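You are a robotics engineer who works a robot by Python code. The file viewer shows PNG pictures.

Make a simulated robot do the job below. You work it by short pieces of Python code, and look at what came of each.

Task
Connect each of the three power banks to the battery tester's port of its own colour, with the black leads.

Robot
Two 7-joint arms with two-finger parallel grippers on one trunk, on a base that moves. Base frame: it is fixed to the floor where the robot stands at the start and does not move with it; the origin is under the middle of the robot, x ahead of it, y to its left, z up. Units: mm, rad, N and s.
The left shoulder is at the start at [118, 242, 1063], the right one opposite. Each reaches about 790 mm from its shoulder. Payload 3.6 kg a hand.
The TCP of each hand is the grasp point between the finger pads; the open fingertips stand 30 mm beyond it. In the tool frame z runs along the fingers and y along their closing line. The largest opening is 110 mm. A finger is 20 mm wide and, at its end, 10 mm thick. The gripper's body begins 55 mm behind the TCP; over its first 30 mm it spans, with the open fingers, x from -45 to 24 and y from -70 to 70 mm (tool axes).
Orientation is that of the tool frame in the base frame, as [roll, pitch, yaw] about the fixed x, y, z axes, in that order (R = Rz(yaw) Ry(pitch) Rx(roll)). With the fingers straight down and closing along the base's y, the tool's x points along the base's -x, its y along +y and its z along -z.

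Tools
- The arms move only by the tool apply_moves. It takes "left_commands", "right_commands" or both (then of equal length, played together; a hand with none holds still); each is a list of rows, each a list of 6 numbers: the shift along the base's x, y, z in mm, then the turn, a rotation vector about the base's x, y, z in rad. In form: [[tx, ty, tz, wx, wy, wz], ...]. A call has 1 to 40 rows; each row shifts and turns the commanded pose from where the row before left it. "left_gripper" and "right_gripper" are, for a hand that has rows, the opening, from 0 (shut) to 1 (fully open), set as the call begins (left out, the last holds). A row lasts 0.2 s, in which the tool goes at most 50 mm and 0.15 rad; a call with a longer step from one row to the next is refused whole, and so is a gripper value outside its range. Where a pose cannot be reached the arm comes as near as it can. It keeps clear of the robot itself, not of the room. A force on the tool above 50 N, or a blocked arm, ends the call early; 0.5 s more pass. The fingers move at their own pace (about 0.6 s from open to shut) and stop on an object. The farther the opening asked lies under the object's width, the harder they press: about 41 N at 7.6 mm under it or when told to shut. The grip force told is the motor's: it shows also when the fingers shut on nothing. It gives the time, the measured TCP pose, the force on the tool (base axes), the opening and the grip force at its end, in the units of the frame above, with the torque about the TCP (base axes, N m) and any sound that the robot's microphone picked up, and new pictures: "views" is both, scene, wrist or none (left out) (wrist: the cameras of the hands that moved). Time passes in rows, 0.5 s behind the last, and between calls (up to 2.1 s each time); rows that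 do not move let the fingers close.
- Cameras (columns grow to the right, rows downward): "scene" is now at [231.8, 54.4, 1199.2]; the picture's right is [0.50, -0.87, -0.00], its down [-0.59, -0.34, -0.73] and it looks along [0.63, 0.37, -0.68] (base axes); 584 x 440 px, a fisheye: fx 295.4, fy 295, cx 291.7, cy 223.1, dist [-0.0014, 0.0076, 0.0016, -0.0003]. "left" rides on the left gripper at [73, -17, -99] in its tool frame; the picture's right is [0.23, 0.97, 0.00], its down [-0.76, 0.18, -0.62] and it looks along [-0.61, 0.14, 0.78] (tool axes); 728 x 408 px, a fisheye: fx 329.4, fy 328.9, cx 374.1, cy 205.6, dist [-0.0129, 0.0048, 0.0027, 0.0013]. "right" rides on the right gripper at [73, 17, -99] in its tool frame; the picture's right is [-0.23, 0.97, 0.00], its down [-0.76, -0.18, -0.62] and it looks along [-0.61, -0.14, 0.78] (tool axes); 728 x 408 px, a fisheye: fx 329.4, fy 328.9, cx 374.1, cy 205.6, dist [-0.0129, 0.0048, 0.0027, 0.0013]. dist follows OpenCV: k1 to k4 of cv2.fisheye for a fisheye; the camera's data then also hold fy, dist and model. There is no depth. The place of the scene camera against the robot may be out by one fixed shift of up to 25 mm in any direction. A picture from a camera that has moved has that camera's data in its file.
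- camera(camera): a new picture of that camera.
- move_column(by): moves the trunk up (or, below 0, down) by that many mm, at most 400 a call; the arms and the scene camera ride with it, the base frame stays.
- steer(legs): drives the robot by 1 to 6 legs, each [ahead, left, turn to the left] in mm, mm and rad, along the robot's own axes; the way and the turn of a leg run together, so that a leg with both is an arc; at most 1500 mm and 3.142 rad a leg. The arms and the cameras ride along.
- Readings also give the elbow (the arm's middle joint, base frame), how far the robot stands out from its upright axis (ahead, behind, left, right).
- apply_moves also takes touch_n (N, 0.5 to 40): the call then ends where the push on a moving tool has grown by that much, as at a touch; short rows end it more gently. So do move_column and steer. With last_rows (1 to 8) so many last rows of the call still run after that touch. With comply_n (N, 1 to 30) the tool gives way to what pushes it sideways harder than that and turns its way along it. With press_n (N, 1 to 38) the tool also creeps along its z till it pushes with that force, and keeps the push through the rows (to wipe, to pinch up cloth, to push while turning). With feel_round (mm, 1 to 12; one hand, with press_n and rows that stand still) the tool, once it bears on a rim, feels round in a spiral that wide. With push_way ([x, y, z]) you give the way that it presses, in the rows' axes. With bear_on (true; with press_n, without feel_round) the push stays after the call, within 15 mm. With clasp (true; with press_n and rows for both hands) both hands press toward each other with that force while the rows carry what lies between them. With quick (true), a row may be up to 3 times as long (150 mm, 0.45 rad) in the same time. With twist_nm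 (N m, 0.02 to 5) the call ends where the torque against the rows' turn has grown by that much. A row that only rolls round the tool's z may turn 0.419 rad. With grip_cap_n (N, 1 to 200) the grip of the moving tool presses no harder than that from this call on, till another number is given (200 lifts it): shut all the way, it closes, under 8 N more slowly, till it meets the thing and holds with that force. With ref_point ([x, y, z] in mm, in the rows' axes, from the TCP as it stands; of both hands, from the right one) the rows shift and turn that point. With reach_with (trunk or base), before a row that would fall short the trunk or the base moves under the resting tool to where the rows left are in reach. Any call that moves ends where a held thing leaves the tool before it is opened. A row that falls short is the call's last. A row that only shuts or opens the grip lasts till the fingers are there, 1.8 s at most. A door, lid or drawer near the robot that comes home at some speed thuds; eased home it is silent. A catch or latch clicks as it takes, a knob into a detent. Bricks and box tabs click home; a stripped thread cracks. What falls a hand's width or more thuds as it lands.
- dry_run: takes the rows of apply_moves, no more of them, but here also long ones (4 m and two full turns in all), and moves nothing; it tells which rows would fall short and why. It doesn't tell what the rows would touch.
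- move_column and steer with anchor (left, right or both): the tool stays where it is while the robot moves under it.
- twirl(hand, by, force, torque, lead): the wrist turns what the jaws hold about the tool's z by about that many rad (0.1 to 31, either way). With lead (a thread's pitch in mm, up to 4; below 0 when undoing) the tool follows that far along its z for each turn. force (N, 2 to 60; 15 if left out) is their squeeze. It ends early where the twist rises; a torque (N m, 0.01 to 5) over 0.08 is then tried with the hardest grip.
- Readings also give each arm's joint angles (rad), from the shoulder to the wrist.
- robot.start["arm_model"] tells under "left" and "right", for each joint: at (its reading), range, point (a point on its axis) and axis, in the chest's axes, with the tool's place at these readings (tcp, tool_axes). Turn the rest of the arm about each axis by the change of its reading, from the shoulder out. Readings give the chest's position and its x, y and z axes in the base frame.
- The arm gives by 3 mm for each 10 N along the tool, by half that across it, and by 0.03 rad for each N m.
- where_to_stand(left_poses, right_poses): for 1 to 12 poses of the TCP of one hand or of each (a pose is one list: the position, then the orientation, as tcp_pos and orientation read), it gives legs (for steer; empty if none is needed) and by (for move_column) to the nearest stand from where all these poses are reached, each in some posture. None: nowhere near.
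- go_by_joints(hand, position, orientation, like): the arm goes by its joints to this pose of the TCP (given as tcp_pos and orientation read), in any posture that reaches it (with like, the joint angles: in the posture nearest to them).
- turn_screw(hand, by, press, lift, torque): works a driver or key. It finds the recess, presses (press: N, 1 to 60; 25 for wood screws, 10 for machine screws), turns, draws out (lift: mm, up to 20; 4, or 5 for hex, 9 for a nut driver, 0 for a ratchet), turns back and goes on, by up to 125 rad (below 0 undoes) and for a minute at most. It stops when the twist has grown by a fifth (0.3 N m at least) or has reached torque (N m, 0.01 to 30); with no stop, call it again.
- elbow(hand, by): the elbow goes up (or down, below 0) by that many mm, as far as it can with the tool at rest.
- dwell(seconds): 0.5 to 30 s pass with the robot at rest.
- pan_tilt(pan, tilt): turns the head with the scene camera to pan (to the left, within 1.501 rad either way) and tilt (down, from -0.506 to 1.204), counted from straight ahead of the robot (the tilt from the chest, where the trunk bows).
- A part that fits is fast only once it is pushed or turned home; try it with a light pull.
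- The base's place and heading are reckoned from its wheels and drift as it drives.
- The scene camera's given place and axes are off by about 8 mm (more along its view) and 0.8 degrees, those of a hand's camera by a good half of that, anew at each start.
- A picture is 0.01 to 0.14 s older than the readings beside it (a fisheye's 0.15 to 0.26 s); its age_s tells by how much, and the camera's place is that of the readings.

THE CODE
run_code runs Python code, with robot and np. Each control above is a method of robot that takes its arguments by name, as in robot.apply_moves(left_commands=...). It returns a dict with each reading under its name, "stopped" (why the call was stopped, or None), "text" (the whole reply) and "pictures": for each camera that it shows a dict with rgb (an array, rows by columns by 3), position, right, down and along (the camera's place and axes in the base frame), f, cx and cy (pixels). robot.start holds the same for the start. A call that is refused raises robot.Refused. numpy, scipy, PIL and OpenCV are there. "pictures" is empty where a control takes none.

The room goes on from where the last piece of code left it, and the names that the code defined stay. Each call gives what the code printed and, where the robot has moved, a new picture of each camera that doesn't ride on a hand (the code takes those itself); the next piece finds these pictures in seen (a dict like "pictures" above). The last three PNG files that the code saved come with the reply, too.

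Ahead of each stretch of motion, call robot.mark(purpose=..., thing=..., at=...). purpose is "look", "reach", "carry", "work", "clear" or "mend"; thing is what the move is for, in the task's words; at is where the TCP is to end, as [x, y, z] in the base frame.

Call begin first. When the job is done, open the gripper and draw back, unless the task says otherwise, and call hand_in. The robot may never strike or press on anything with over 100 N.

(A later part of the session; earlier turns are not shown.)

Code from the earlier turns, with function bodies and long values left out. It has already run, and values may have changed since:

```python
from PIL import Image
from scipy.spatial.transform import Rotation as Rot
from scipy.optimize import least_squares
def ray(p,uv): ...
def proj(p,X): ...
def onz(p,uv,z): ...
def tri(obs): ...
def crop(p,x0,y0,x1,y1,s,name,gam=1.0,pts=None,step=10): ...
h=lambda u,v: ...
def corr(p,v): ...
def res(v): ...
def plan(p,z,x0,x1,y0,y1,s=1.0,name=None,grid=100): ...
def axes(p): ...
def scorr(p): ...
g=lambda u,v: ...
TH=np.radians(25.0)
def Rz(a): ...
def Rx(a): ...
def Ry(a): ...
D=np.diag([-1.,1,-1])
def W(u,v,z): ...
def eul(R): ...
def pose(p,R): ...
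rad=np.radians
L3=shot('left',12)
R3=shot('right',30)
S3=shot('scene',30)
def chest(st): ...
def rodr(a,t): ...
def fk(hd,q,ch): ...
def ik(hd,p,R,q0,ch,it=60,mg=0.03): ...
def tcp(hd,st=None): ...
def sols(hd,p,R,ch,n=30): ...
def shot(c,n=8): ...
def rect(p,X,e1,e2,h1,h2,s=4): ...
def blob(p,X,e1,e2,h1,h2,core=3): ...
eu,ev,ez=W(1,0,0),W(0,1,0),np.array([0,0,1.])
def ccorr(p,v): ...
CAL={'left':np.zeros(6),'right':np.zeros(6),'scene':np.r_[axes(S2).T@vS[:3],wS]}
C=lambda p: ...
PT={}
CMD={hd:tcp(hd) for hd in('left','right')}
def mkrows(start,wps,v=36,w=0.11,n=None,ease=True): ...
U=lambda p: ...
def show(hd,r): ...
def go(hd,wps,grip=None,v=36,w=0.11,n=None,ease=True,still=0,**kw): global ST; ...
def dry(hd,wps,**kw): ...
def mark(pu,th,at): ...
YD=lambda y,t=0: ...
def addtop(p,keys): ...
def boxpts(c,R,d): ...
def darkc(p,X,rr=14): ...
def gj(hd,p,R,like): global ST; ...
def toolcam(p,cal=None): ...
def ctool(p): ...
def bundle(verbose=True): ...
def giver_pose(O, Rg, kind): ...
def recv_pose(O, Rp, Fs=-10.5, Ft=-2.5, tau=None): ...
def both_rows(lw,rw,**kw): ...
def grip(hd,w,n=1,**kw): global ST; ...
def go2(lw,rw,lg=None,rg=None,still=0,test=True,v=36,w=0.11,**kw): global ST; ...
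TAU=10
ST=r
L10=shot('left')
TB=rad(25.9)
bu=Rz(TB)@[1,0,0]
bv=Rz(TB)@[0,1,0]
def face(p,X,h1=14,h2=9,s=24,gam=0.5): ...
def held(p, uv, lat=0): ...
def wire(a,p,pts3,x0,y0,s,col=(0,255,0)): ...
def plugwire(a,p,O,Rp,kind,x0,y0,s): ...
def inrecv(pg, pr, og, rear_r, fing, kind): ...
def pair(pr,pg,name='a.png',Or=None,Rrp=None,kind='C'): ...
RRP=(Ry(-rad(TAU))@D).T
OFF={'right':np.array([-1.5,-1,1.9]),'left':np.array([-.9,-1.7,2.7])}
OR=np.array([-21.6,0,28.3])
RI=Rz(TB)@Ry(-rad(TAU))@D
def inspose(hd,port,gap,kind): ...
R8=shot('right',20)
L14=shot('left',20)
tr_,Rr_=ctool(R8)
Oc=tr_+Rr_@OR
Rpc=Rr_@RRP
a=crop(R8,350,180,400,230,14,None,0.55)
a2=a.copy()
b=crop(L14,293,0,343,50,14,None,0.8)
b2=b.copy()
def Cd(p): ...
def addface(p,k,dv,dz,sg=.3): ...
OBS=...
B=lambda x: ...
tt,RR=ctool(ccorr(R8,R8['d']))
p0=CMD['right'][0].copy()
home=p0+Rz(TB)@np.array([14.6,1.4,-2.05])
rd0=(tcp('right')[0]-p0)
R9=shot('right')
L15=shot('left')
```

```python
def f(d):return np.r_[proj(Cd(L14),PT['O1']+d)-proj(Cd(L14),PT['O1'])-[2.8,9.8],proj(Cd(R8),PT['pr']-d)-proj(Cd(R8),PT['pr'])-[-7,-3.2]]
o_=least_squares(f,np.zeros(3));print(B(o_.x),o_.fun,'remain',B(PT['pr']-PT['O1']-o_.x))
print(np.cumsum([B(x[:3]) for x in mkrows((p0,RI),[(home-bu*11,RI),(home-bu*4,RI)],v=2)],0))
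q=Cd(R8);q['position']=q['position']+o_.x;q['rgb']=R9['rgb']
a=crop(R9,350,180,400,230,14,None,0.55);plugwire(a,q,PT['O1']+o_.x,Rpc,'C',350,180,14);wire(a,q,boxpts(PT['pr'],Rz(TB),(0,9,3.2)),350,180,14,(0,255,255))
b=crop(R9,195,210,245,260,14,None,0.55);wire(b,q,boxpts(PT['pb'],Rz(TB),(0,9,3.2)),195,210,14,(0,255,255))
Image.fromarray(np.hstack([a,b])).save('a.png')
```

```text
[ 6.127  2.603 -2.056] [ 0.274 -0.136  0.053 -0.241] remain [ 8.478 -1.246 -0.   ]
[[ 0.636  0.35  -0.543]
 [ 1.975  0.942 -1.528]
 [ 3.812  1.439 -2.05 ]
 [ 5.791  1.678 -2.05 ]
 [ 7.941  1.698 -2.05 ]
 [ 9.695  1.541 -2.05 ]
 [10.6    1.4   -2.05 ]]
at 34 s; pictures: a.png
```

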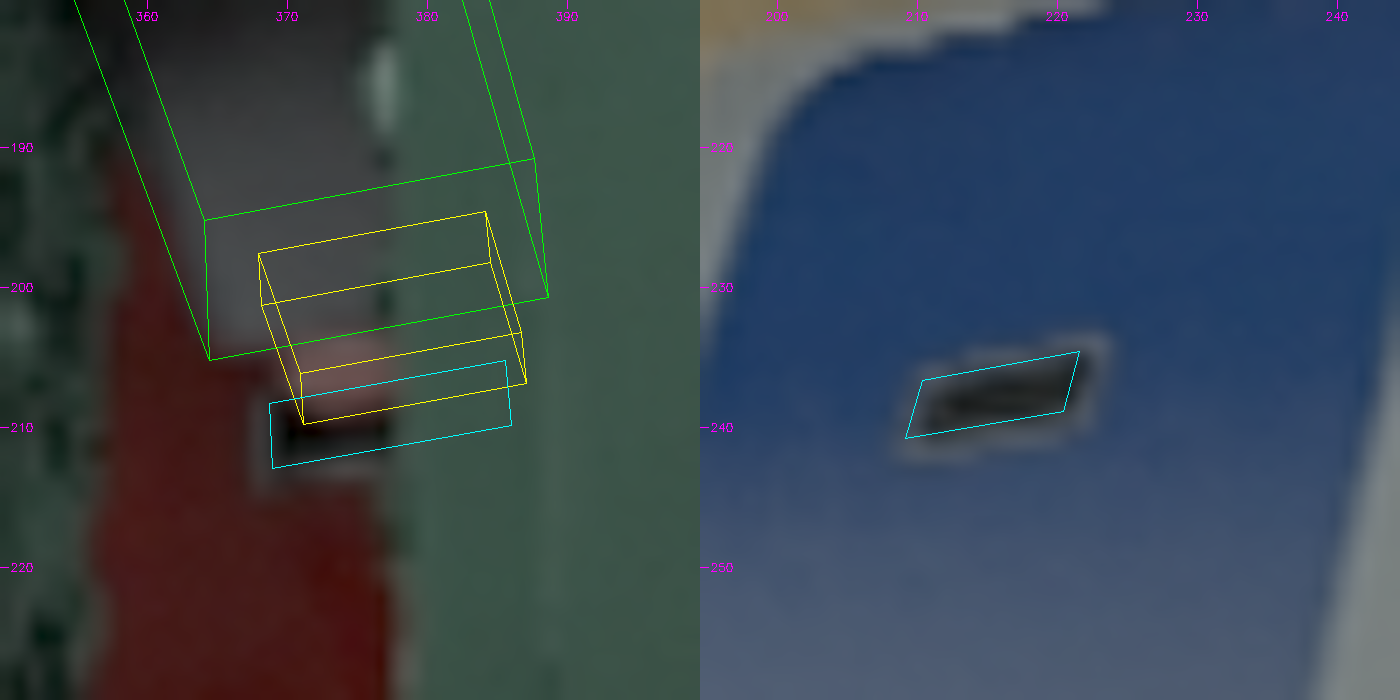

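```python
def rel(hd,steps,**kw):
    global ST
    rows=[[float(x) for x in Rz(TB)@np.array(s,float)]+[0,0,0] for s in steps]
    before=tcp(hd)[0];r=robot.apply_moves(**{hd+'_commands':rows},**kw);ST=r
    CMD[hd]=(CMD[hd][0]+np.sum(rows,0)[:3],CMD[hd][1]);show(hd,r);print('  moved',B(tcp(hd)[0]-before))
    if r['stopped'] or 'press_n' in kw or 'comply_n' in kw:CMD[hd]=(CMD[hd][0]-np.sum(rows,0)[:3]+tcp(hd)[0]-before,CMD[hd][1])
    return r
CMD['right']=(p0+Rz(TB)@[6.1,1.7,-2.05],RI)
r=rel('right',[(0.3,-1.0,0),(0.5,0,0),(1,0,0),(1.2,0,0),(1.2,0,0),(0,0,0),(0,0,0)],touch_n=6)
R10=shot('right');L16=shot('left')
Image.fromarray(np.hstack([crop(R10,350,180,400,230,14,None,0.55),crop(L16,293,0,343,50,14,None,0.8)])).save('a.png');print(B(ctool(R10)[0]-ctool(R8)[0]))
```

```text
right t 35.3 pos [367.6 489.3 850.6] uvz [539.9 288.1 850.6] err [-5.2 -2.7  2.7] fkerr [-4.2 -3.4  2.8] rerr [ 0.004 -0.005  0.003] 
  F(uvz) [-0.2 -1.   4.9] M [-0.02 -0.08 -0.06] w 11.5 gf 41.4 q [1.679, -0.033, -1.702, 1.819, -2.475, 1.854, -1.857] elb [509.5, 245.7, 1069.4] chest [127.2, 284.7, 1112.6] stopped stopped in row 3 (right hand): the force on the tool changed by as much as was asked; the commanded pose now lies on the row's line, as far along as the tool got
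  >> right joints allow a turn about the tool's z of: [5.061, -1.396]
  >> stopped in row 3 (right hand): the force on the tool changed by as much as was asked; the commanded pose now lies on the row's line, as far along as the tool got
  moved [-0.262 -0.54   0.2  ]
[ 5.48   1.334 -3.477]
at 35 s; pictures: scene, a.png
```

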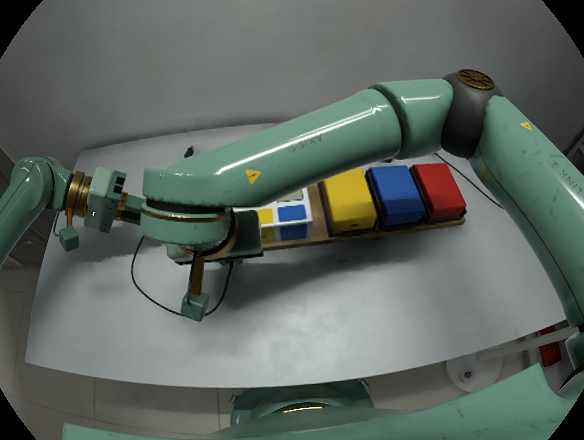

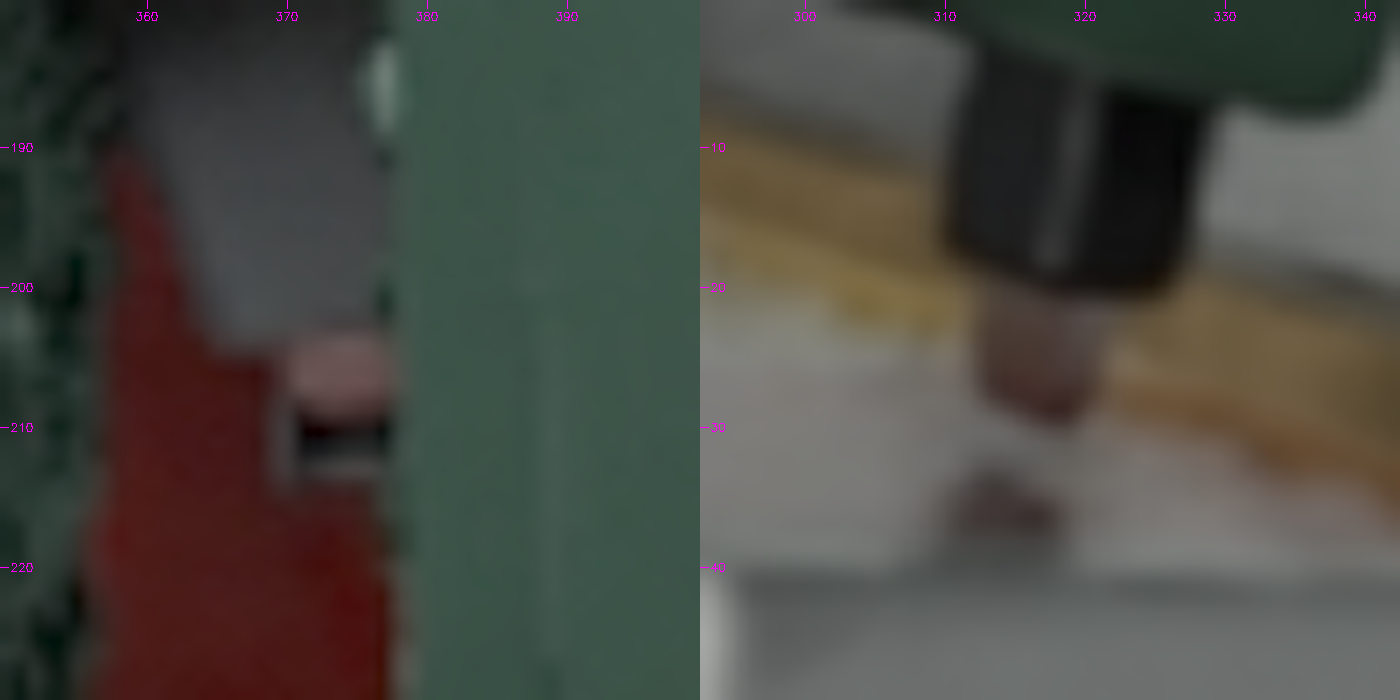

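```python
r=robot.dwell(seconds=0.5);ST=r;show('right',r)
R10=shot('right',20);L16=shot('left',20)
Image.fromarray(np.hstack([crop(R10,350,180,400,230,14,None,0.55),crop(L16,283,0,353,70,10,None,1.0)])).save('a.png');print(B(ctool(R10)[0]-ctool(R8)[0]))
```

```text
right t 35.8 pos [367.5 489.4 850.3] uvz [539.9 288.2 850.3] err [-1.1 -1.1  2.2] fkerr [-0.1 -1.6  2.6] rerr [ 0.004 -0.005  0.003] 
  F(uvz) [0.5 0.6 0.5] M [-0.03  0.01  0.  ] w 11.5 gf 40.8 q [1.679, -0.033, -1.702, 1.819, -2.475, 1.852, -1.857] elb [509.5, 245.7, 1069.4] chest [127.2, 284.7, 1112.6] stopped None
  >> left_mean force: [-0.19, -0.31, 0.28]
  >> right_mean force: [-0.43, -0.81, 2.38]
[ 5.571  1.417 -3.73 ]
at 36 s; pictures: scene, a.png
```

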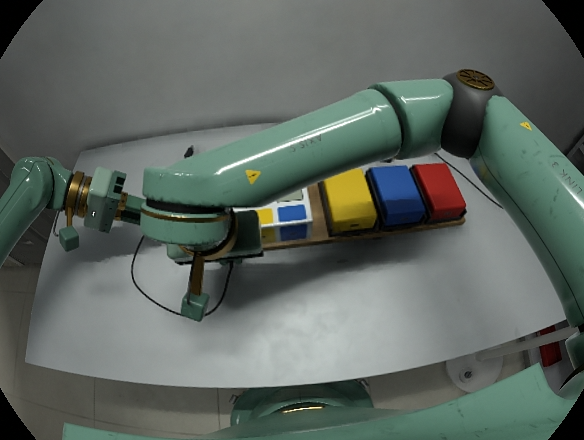

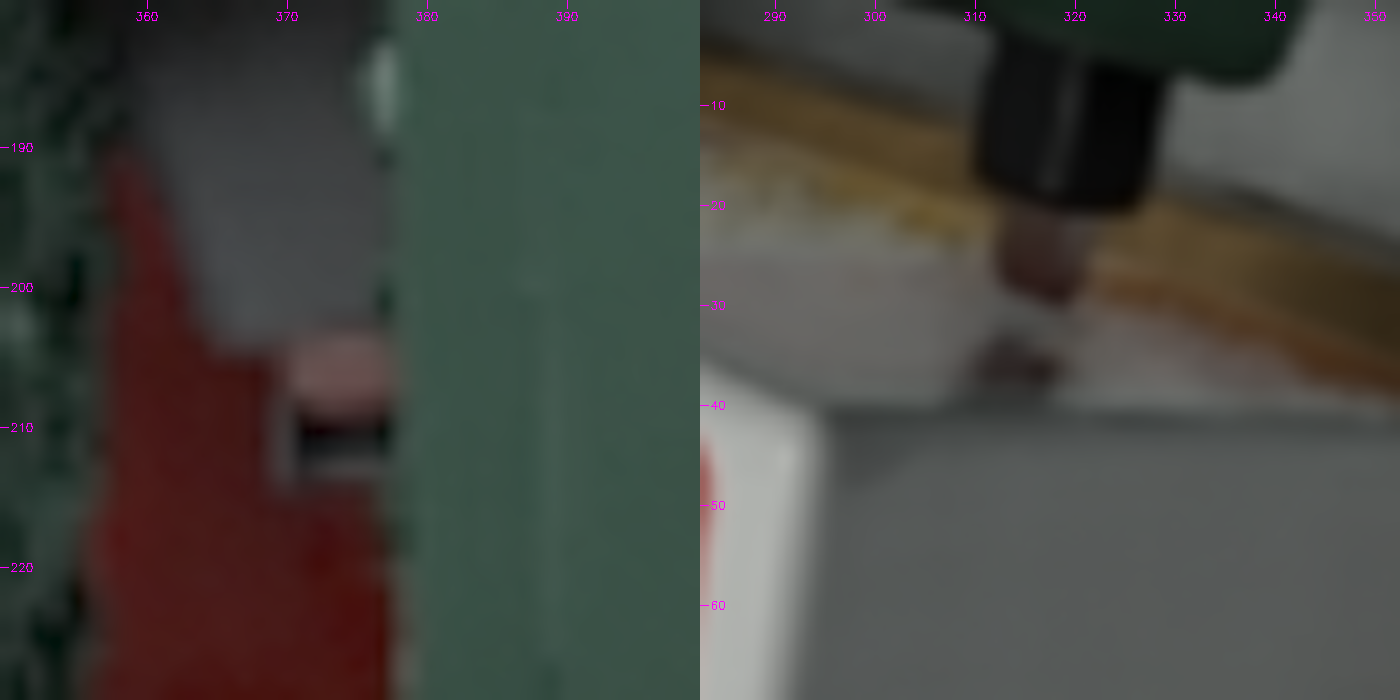

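```python
r=rel('right',[(0.2,0,0.7),(0.8,0,0),(1,0,0),(0,0,0),(0,0,0)])
R10=shot('right');L16=shot('left')
Image.fromarray(np.hstack([crop(R10,350,180,400,230,14,None,0.55),crop(L16,293,0,343,50,14,None,0.8)])).save('a.png');print(B(ctool(R10)[0]-ctool(R8)[0]))
```

```text
right t 36.9 pos [369.4 490.9 850.8] uvz [542.3 288.8 850.8] err [-1.  -0.5  2. ] fkerr [-0.9 -1.4  2.4] rerr [ 0.001 -0.001  0.002] 
  F(uvz) [-3.   0.1  0. ] M [ 0.    0.03 -0.03] w 11.5 gf 41.1 q [1.679, -0.033, -1.7, 1.812, -2.47, 1.85, -1.864] elb [511.4, 245.2, 1069.6] chest [127.0, 284.7, 1112.7] stopped None
  >> left_mean force: [-0.17, 0.17, -0.16]
  >> right_mean force: [-1.7, -1.07, 0.39]
  >> right joints allow a turn about the tool's z of: [5.061, -1.396]
  moved [2.364 0.519 0.5  ]
[ 9.178  1.859 -3.685]
at 37 s; pictures: scene, a.png
```

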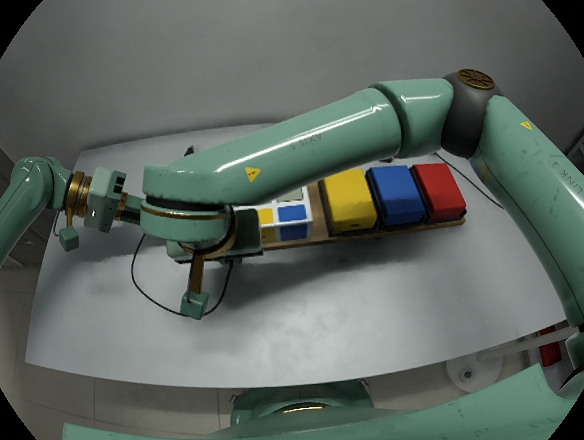

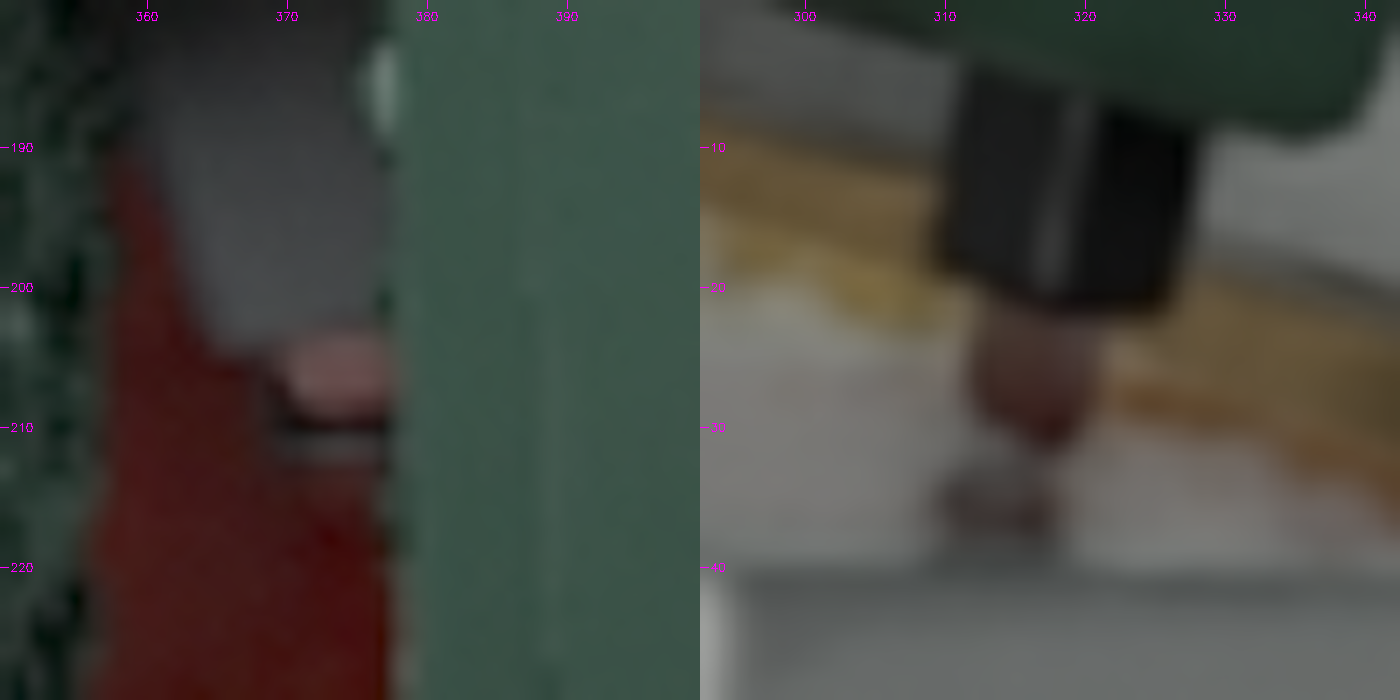

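```python
r=rel('right',[(0,0,0)]*5,press_n=18,feel_round=2,push_way=[float(x) for x in bu])
R10=shot('right');L16=shot('left')
Image.fromarray(np.hstack([crop(R10,340,130,410,230,8,None,0.55),crop(L16,293,0,343,50,16,None,0.8)])).save('a.png');print(B(ctool(R10)[0]-ctool(R8)[0]))
```

```text
right t 40.9 pos [377.5 493.6 853. ] uvz [550.7 287.8 853. ] err [7.1 2.2 4.2] fkerr [7.  2.5 5.1] rerr [-0.057  0.082 -0.002] 
  F(uvz) [-4.5 -0.3  0.6] M [0.   0.08 0.01] w 11.5 gf 40.5 q [1.676, -0.03, -1.67, 1.721, -2.36, 1.847, -1.965] elb [510.6, 247.0, 1068.0] chest [126.9, 284.6, 1112.6] stopped stopped in row 5 (right hand): it sank and bears again, or is held from two sides; the commanded pose is now the measured one
  >> left_mean force: [0.2, 0.05, 0.1]
  >> right_mean force: [-7.97, -4.54, 0.84]
  >> right joints allow a turn about the tool's z of: [5.236, -1.222]
  >> the right tool went since the first touch: [7.1, 3.5, 2.6]
  >> heard: snap
  >> stopped in row 5 (right hand): it sank and bears again, or is held from two sides; the commanded pose is now the measured one
  moved [ 8.466 -1.109  2.2  ]
[14.683  2.203  0.33 ]
at 41 s; pictures: scene, a.png
```

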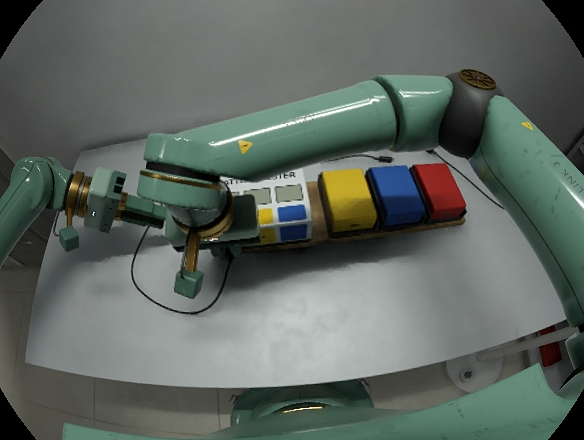

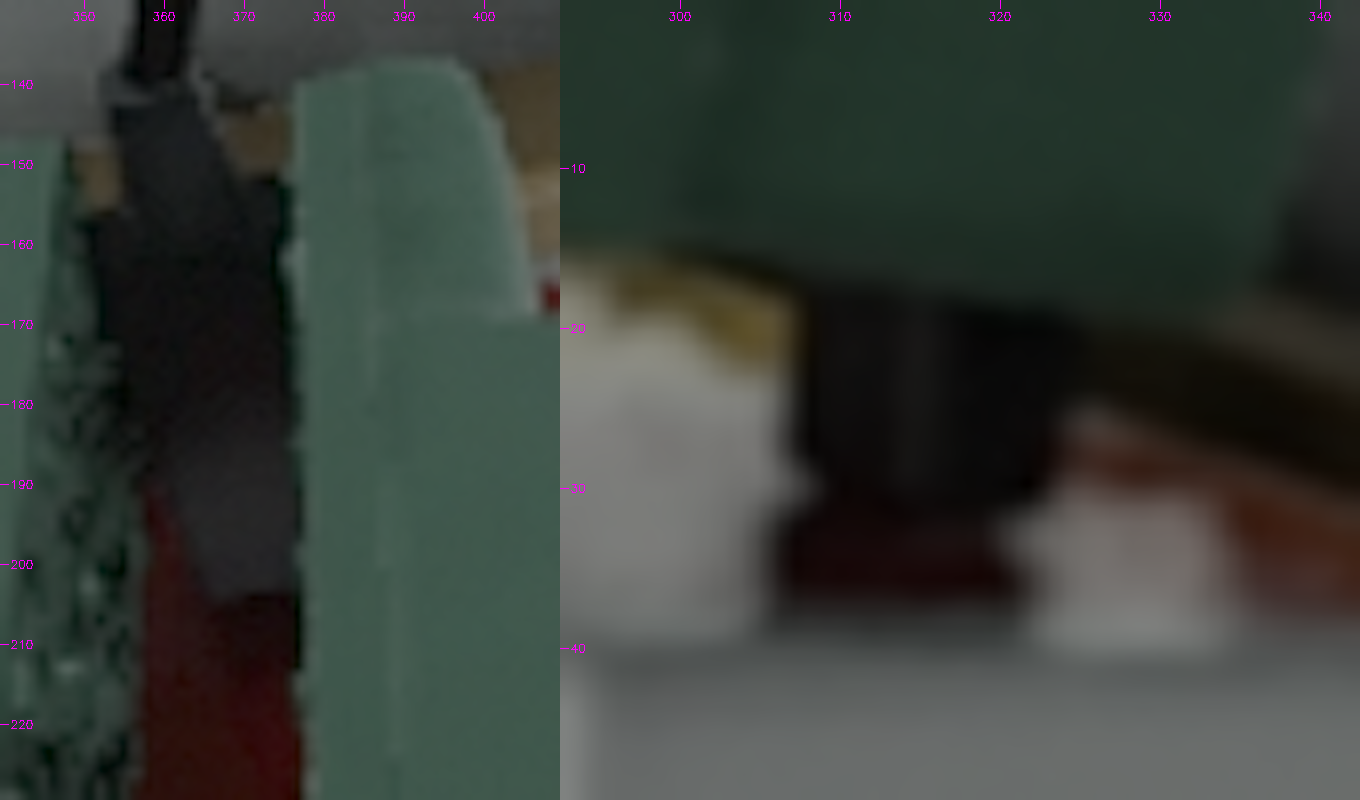

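```python
CMD['right']=tcp('right')
mark('work','small plug in the red tester port, light pull',CMD['right'][0]-bu*1.5)
r=rel('right',[(-0.7,0,0),(-0.7,0,0),(0,0,0),(0,0,0),(0,0,0)])
R10=shot('right');L16=shot('left')
Image.fromarray(np.hstack([crop(R10,340,130,410,230,8,None,0.55),crop(L16,293,0,343,50,16,None,0.8)])).save('a.png');print(B(ctool(R10)[0]-ctool(R8)[0]))
```

```text
right t 42.0 pos [377.4 493.5 852.9] uvz [550.6 287.8 852.9] err [ 1.2  0.5 -0.1] fkerr [1.2 0.7 0.5] rerr [ 0.001 -0.005  0.001] 
  F(uvz) [-1.7 -1.1  1.3] M [-0.02 -0.07  0.02] w 11.5 gf 41.9 q [1.677, -0.03, -1.672, 1.724, -2.363, 1.847, -1.962] elb [510.6, 247.0, 1068.0] chest [127.1, 284.7, 1112.6] stopped None
  >> left_mean force: [0.22, 0.04, 0.02]
  >> right_mean force: [-2.0, -1.65, 0.89]
  >> right joints allow a turn about the tool's z of: [5.236, -1.222]
  moved [-0.134 -0.046 -0.1  ]
[16.48   1.205 -0.349]
at 42 s; pictures: scene, a.png
```

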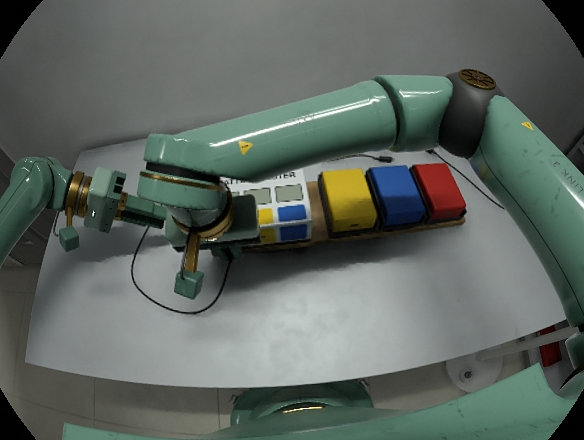

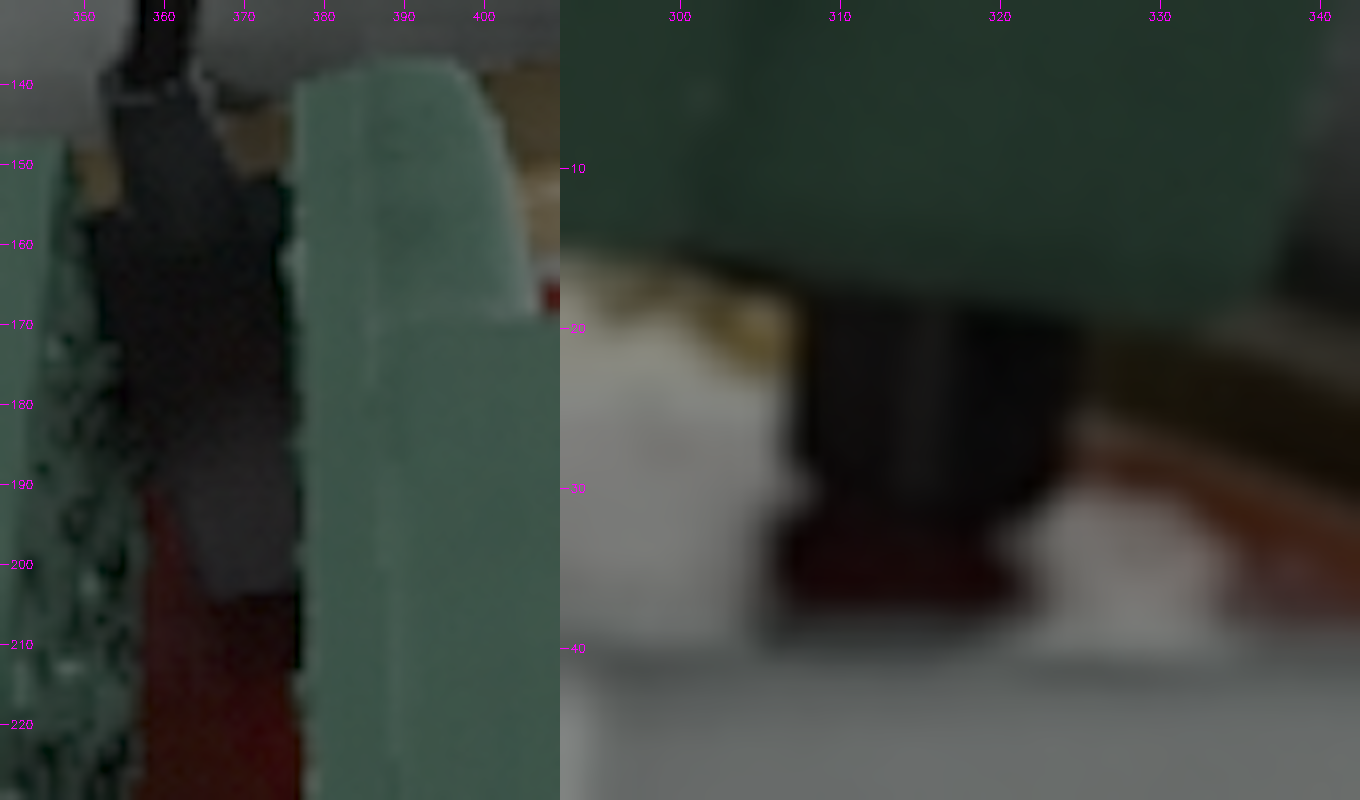

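```python
r=rel('right',[(-0.6,0,0),(-0.6,0,0),(-0.6,0,0),(0,0,0),(0,0,0),(0,0,0)])
R10=shot('right');L16=shot('left')
Image.fromarray(np.hstack([crop(R10,340,130,410,230,8,None,0.55),crop(L16,293,0,343,50,16,None,0.8)])).save('a.png');print(B(ctool(R10)[0]-ctool(R8)[0]))
```

```text
right t 43.3 pos [377.3 493.5 852.8] uvz [550.5 287.8 852.8] err [ 2.7  1.3 -0.2] fkerr [2.4 1.6 0.6] rerr [ 0.001 -0.007 -0.002] 
  F(uvz) [ 1.5 -0.9  1.5] M [-0.03 -0.13  0.01] w 11.5 gf 41.4 q [1.677, -0.031, -1.672, 1.726, -2.365, 1.847, -1.958] elb [511.4, 242.8, 1069.2] chest [127.4, 284.8, 1112.6] stopped None
  >> left_mean force: [-0.22, -0.27, 0.05]
  >> right_mean force: [1.18, -0.6, 0.97]
  >> right joints allow a turn about the tool's z of: [5.236, -1.222]
  moved [-0.09   0.044 -0.1  ]
[15.708  0.771  0.091]
at 43 s; pictures: scene, a.png
```

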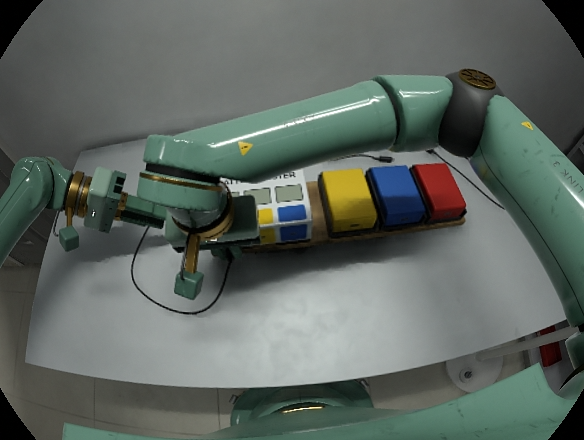

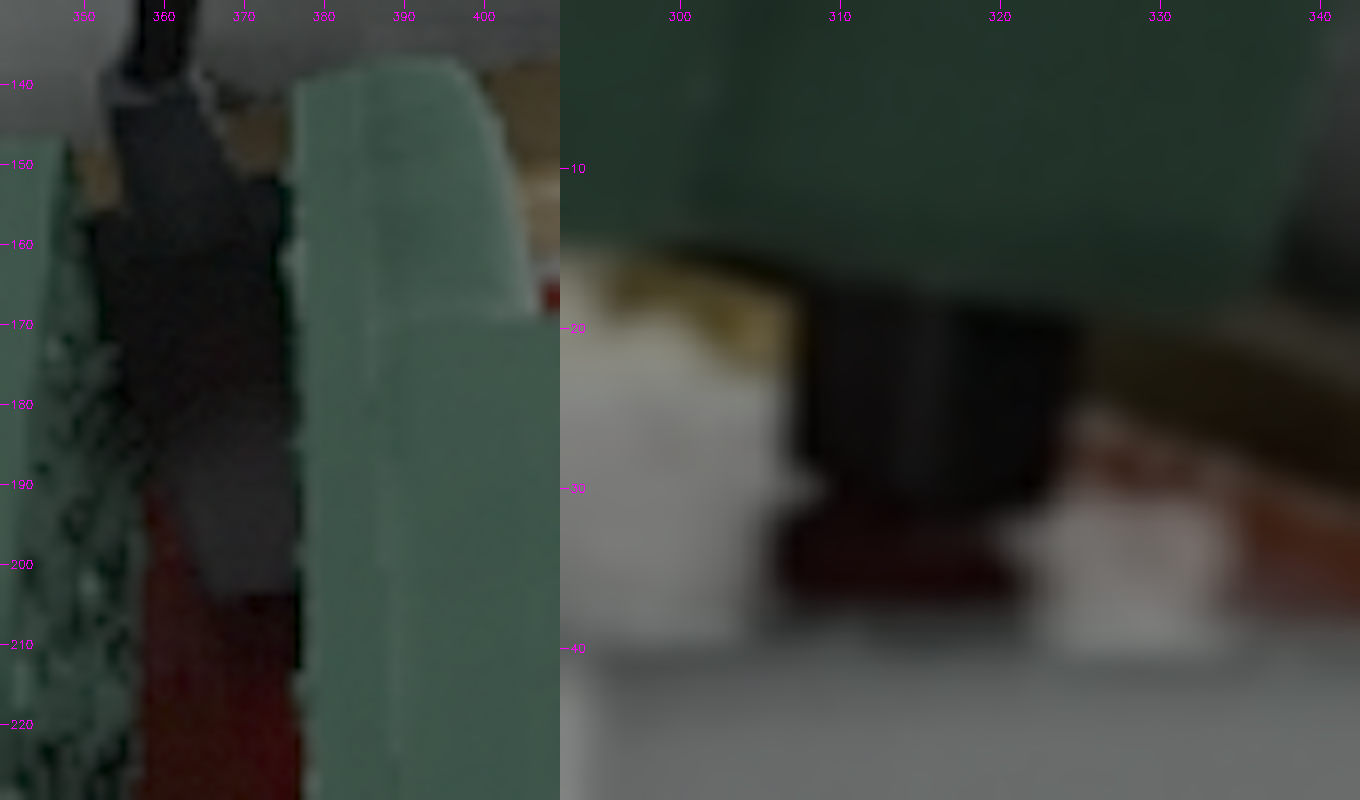

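```python
b4=tcp('right')[0]
r=rel('right',[(-0.6,0,0),(-0.5,0,0),(0,0,0),(0,0,0)])
if abs(B(tcp('right')[0]-b4)[0])<0.7 and B(r['right_contact_force'])[0]>1.5:
    mark('clear','small plug in the red tester port',W(560,200,960))
    grip('right',28)
    pr_,Rr=CMD['right']
    mark('reach','big plug of the left black lead',[545,690,865])
    go2([(W(690,410,885),Rz(rad(18))@Rx(rad(-25))@D),([545,690,865],YD(9))],[(pr_+ez*35-bu*3,Rr),(W(560,200,960),Rz(TH)@Rx(rad(30))@Ry(-rad(TAU))@D)],lg=50,v=24)
    L17=shot('left');S5=shot('scene');R11=shot('right')
    crop(L17,250,40,520,260,5,'a.png',0.6,step=20);crop(S5,60,100,340,340,5,'b.png',0.8,step=20);crop(R11,0,0,728,408,2,'c.png',0.8,step=50)
```

```text
right t 44.2 pos [377.2 493.5 852.8] uvz [550.4 287.9 852.8] err [ 3.6  1.8 -0.2] fkerr [4.  1.8 0.6] rerr [ 0.004 -0.01  -0.001] 
  F(uvz) [ 3.9 -0.5  2.2] M [-0.05 -0.14 -0.03] w 11.5 gf 40.4 q [1.679, -0.031, -1.674, 1.728, -2.367, 1.848, -1.953] elb [511.6, 241.2, 1071.1] chest [127.7, 284.9, 1112.6] stopped None
  >> left_mean force: [0.03, -0.11, 0.15]
  >> right_mean force: [4.04, 0.31, 1.57]
  >> right joints allow a turn about the tool's z of: [5.236, -1.222]
  moved [-0.09   0.044  0.   ]
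right t 45.6 pos [375.9 495.2 853.2] uvz [550.  289.9 853.2] err [2.3 3.5 0.2] fkerr [2.8 2.2 0.7] rerr [ 0.004 -0.01  -0.001] 
  F(uvz) [0.1 0.  0.1] M [-0.    0.02  0.02] w 27.7 gf 0.2 q [1.679, -0.033, -1.674, 1.728, -2.367, 1.848, -1.953] elb [511.6, 241.2, 1071.1] chest [127.3, 284.9, 1112.6] stopped None
  >> left_mean force: [-0.22, -0.11, 0.2]
  >> right_mean force: [0.86, -0.11, -0.61]
  >> right joints allow a turn about the tool's z of: [5.236, -1.222]
left t 48.7 pos [545.3 690.8 866.1] uvz [786.2 395.6 866.1] err [0.3 0.8 1.1] fkerr [-0.3  0.1  1.1] rerr [-0.003 -0.     0.004] 
  F(uvz) [-0.7 -1.1  0.2] M [-0.   -0.03 -0.03] w 49.7 gf 0.1 q [1.532, 0.414, -1.251, 1.131, 1.944, -2.032, 1.058] elb [255.4, 723.6, 1042.2] chest [127.4, 284.7, 1112.8] stopped None
  >> left joints allow a turn about the tool's z of: [4.189, -2.094]
  >> right joints allow a turn about the tool's z of: [5.411, -1.571]
right t 48.7 pos [424.6 417.7 959.4] uvz [561.3 199.1 959.4] err [ 1.6 -0.2 -0.6] fkerr [ 1.4  0.2 -1.2] rerr [ 0.002 -0.005 -0.003] 
  F(uvz) [-0.2 -1.  -1.2] M [-0.02 -0.04  0.02] w 27.7 gf 0.2 q [1.555, 0.552, -1.283, 2.274, -2.346, 1.588, -1.869] elb [556.2, 66.4, 1050.3] chest [127.4, 284.7, 1112.8] stopped None
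  >> left joints allow a turn about the tool's z of: [4.189, -2.094]
  >> right joints allow a turn about the tool's z of: [5.411, -1.571]
at 49 s; pictures: scene, a.png, b.png, c.png
```

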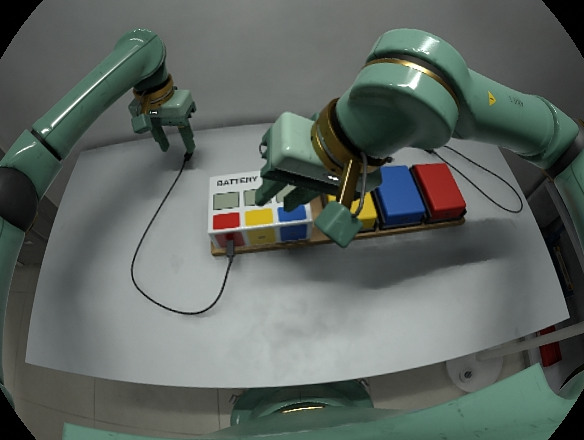

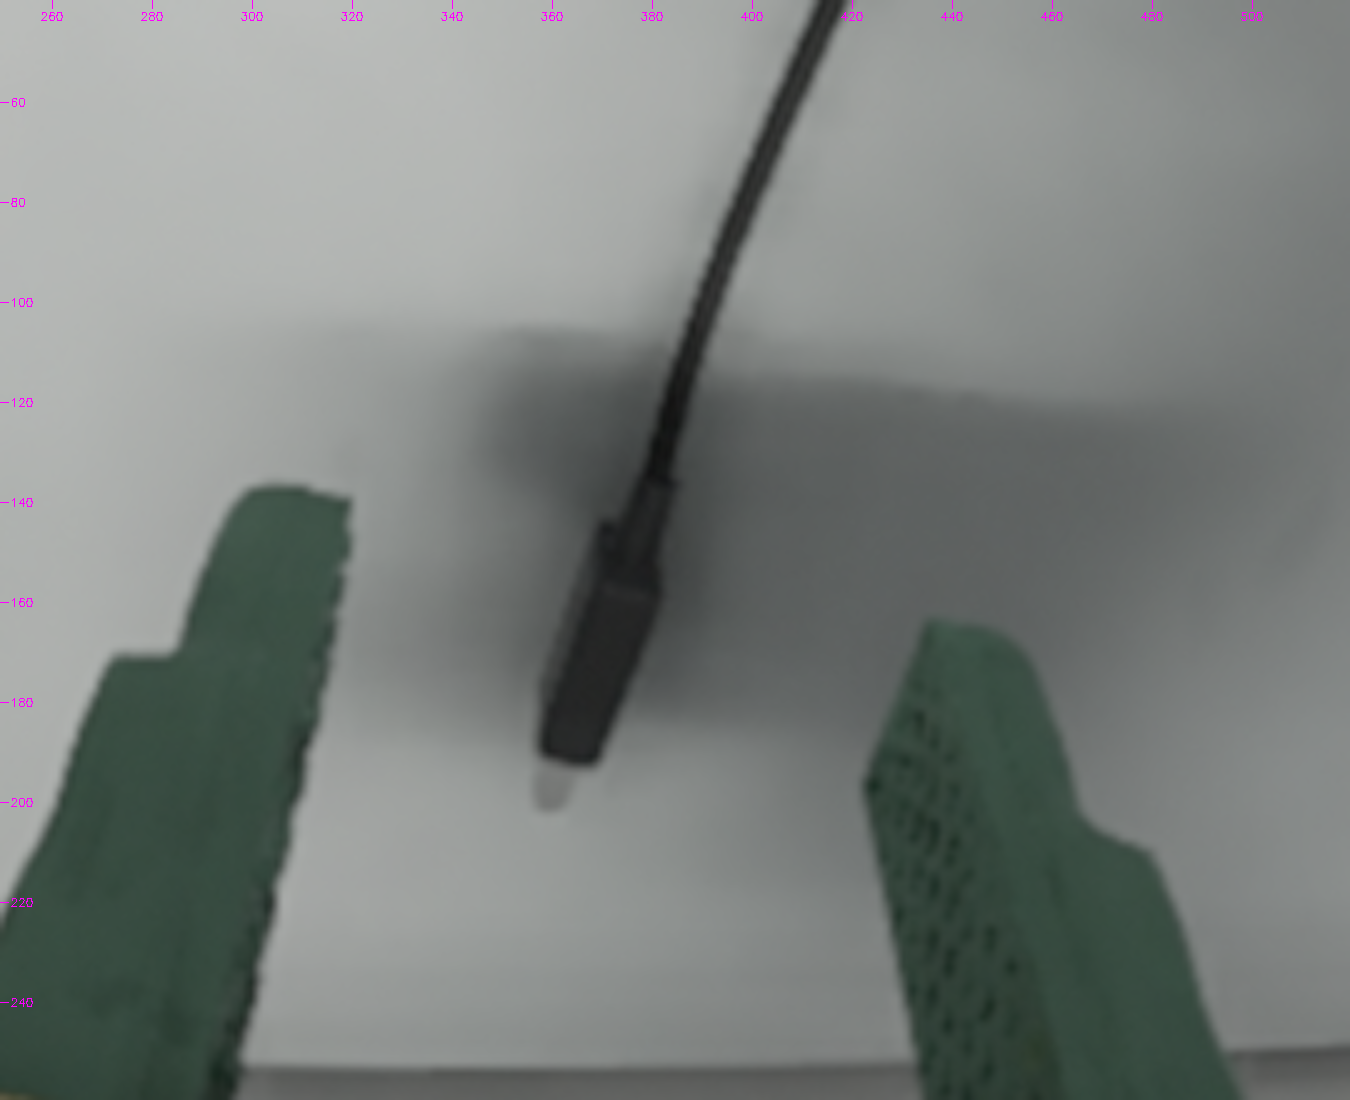

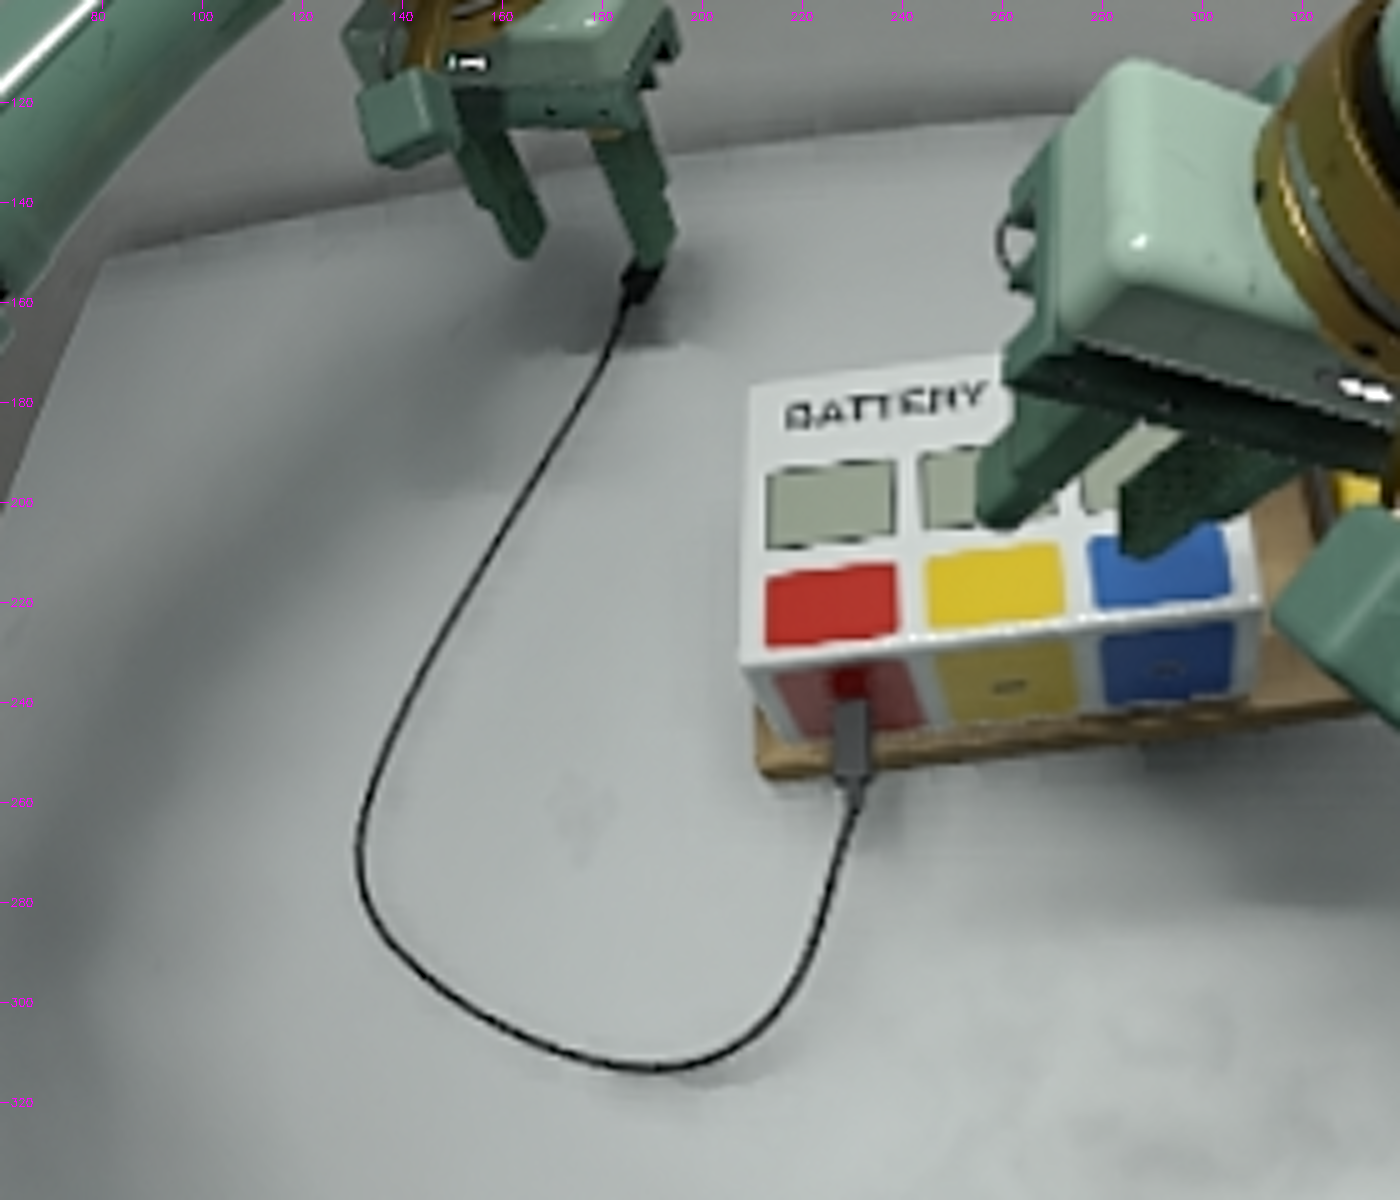

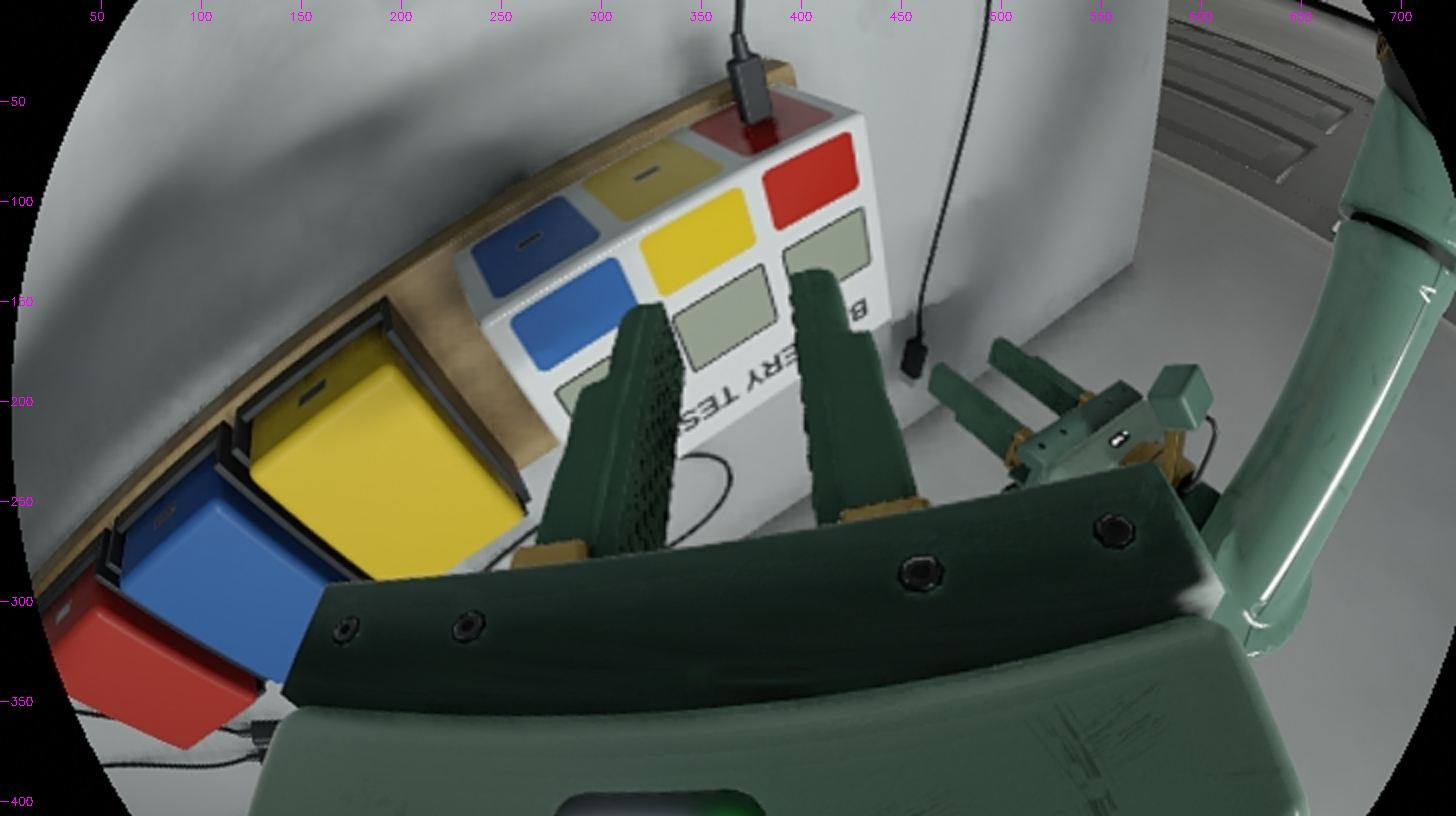

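```python
def topfit(p,f,r_,z):
    F,R_=onz(C(p),f,z),onz(C(p),r_,z);d=F-R_;y=np.degrees(np.arctan2(d[1],d[0]));print('front',F,'len',np.linalg.norm(d),'yaw',y,'camoff',ctool(p)[0]-CMD[p['cam']][0]);return F,y
F,yw=topfit(L17,(363.5,192.5),(376.3,157),798.5)
fw=Rz(rad(yw))@[1,0,0]
p=F+fw*2-OFF['left'];p[2]=812.3
mark('reach','big plug of the left black lead',p)
wp=[(p+ez*22-fw*4,YD(yw)),(p,YD(yw))];dry('left',wp)
go('left',wp,grip=26,v=15)
L18=shot('left');crop(L18,320,70,440,210,6,'a.png',0.55);print(ctool(L18)[0]-CMD['left'][0])
```

```text
front [585.689 699.42  798.5  ] len 26.657089463481373 yaw 5.429909444711693 camoff [-1.182 -1.095  3.453]
every row is in reach
left t 50.6 pos [587.8 700.4 812.2] uvz [828.7 386.4 812.2] err [-0.8 -0.9 -0.1] fkerr [-1.1 -1.7  0.1] rerr [-0.006 -0.001 -0.001] 
  F(uvz) [ 0.6 -0.5 -0.5] M [-0.   -0.01 -0.02] w 25.4 gf 0.0 q [1.506, 0.175, -1.213, 0.632, 1.744, -1.831, 0.642] elb [301.5, 667.2, 1030.5] chest [127.5, 284.6, 1112.8] stopped None
  >> left joints allow a turn about the tool's z of: [3.665, -2.269]
[-2.553 -3.246  1.506]
at 51 s; pictures: scene, a.png
```

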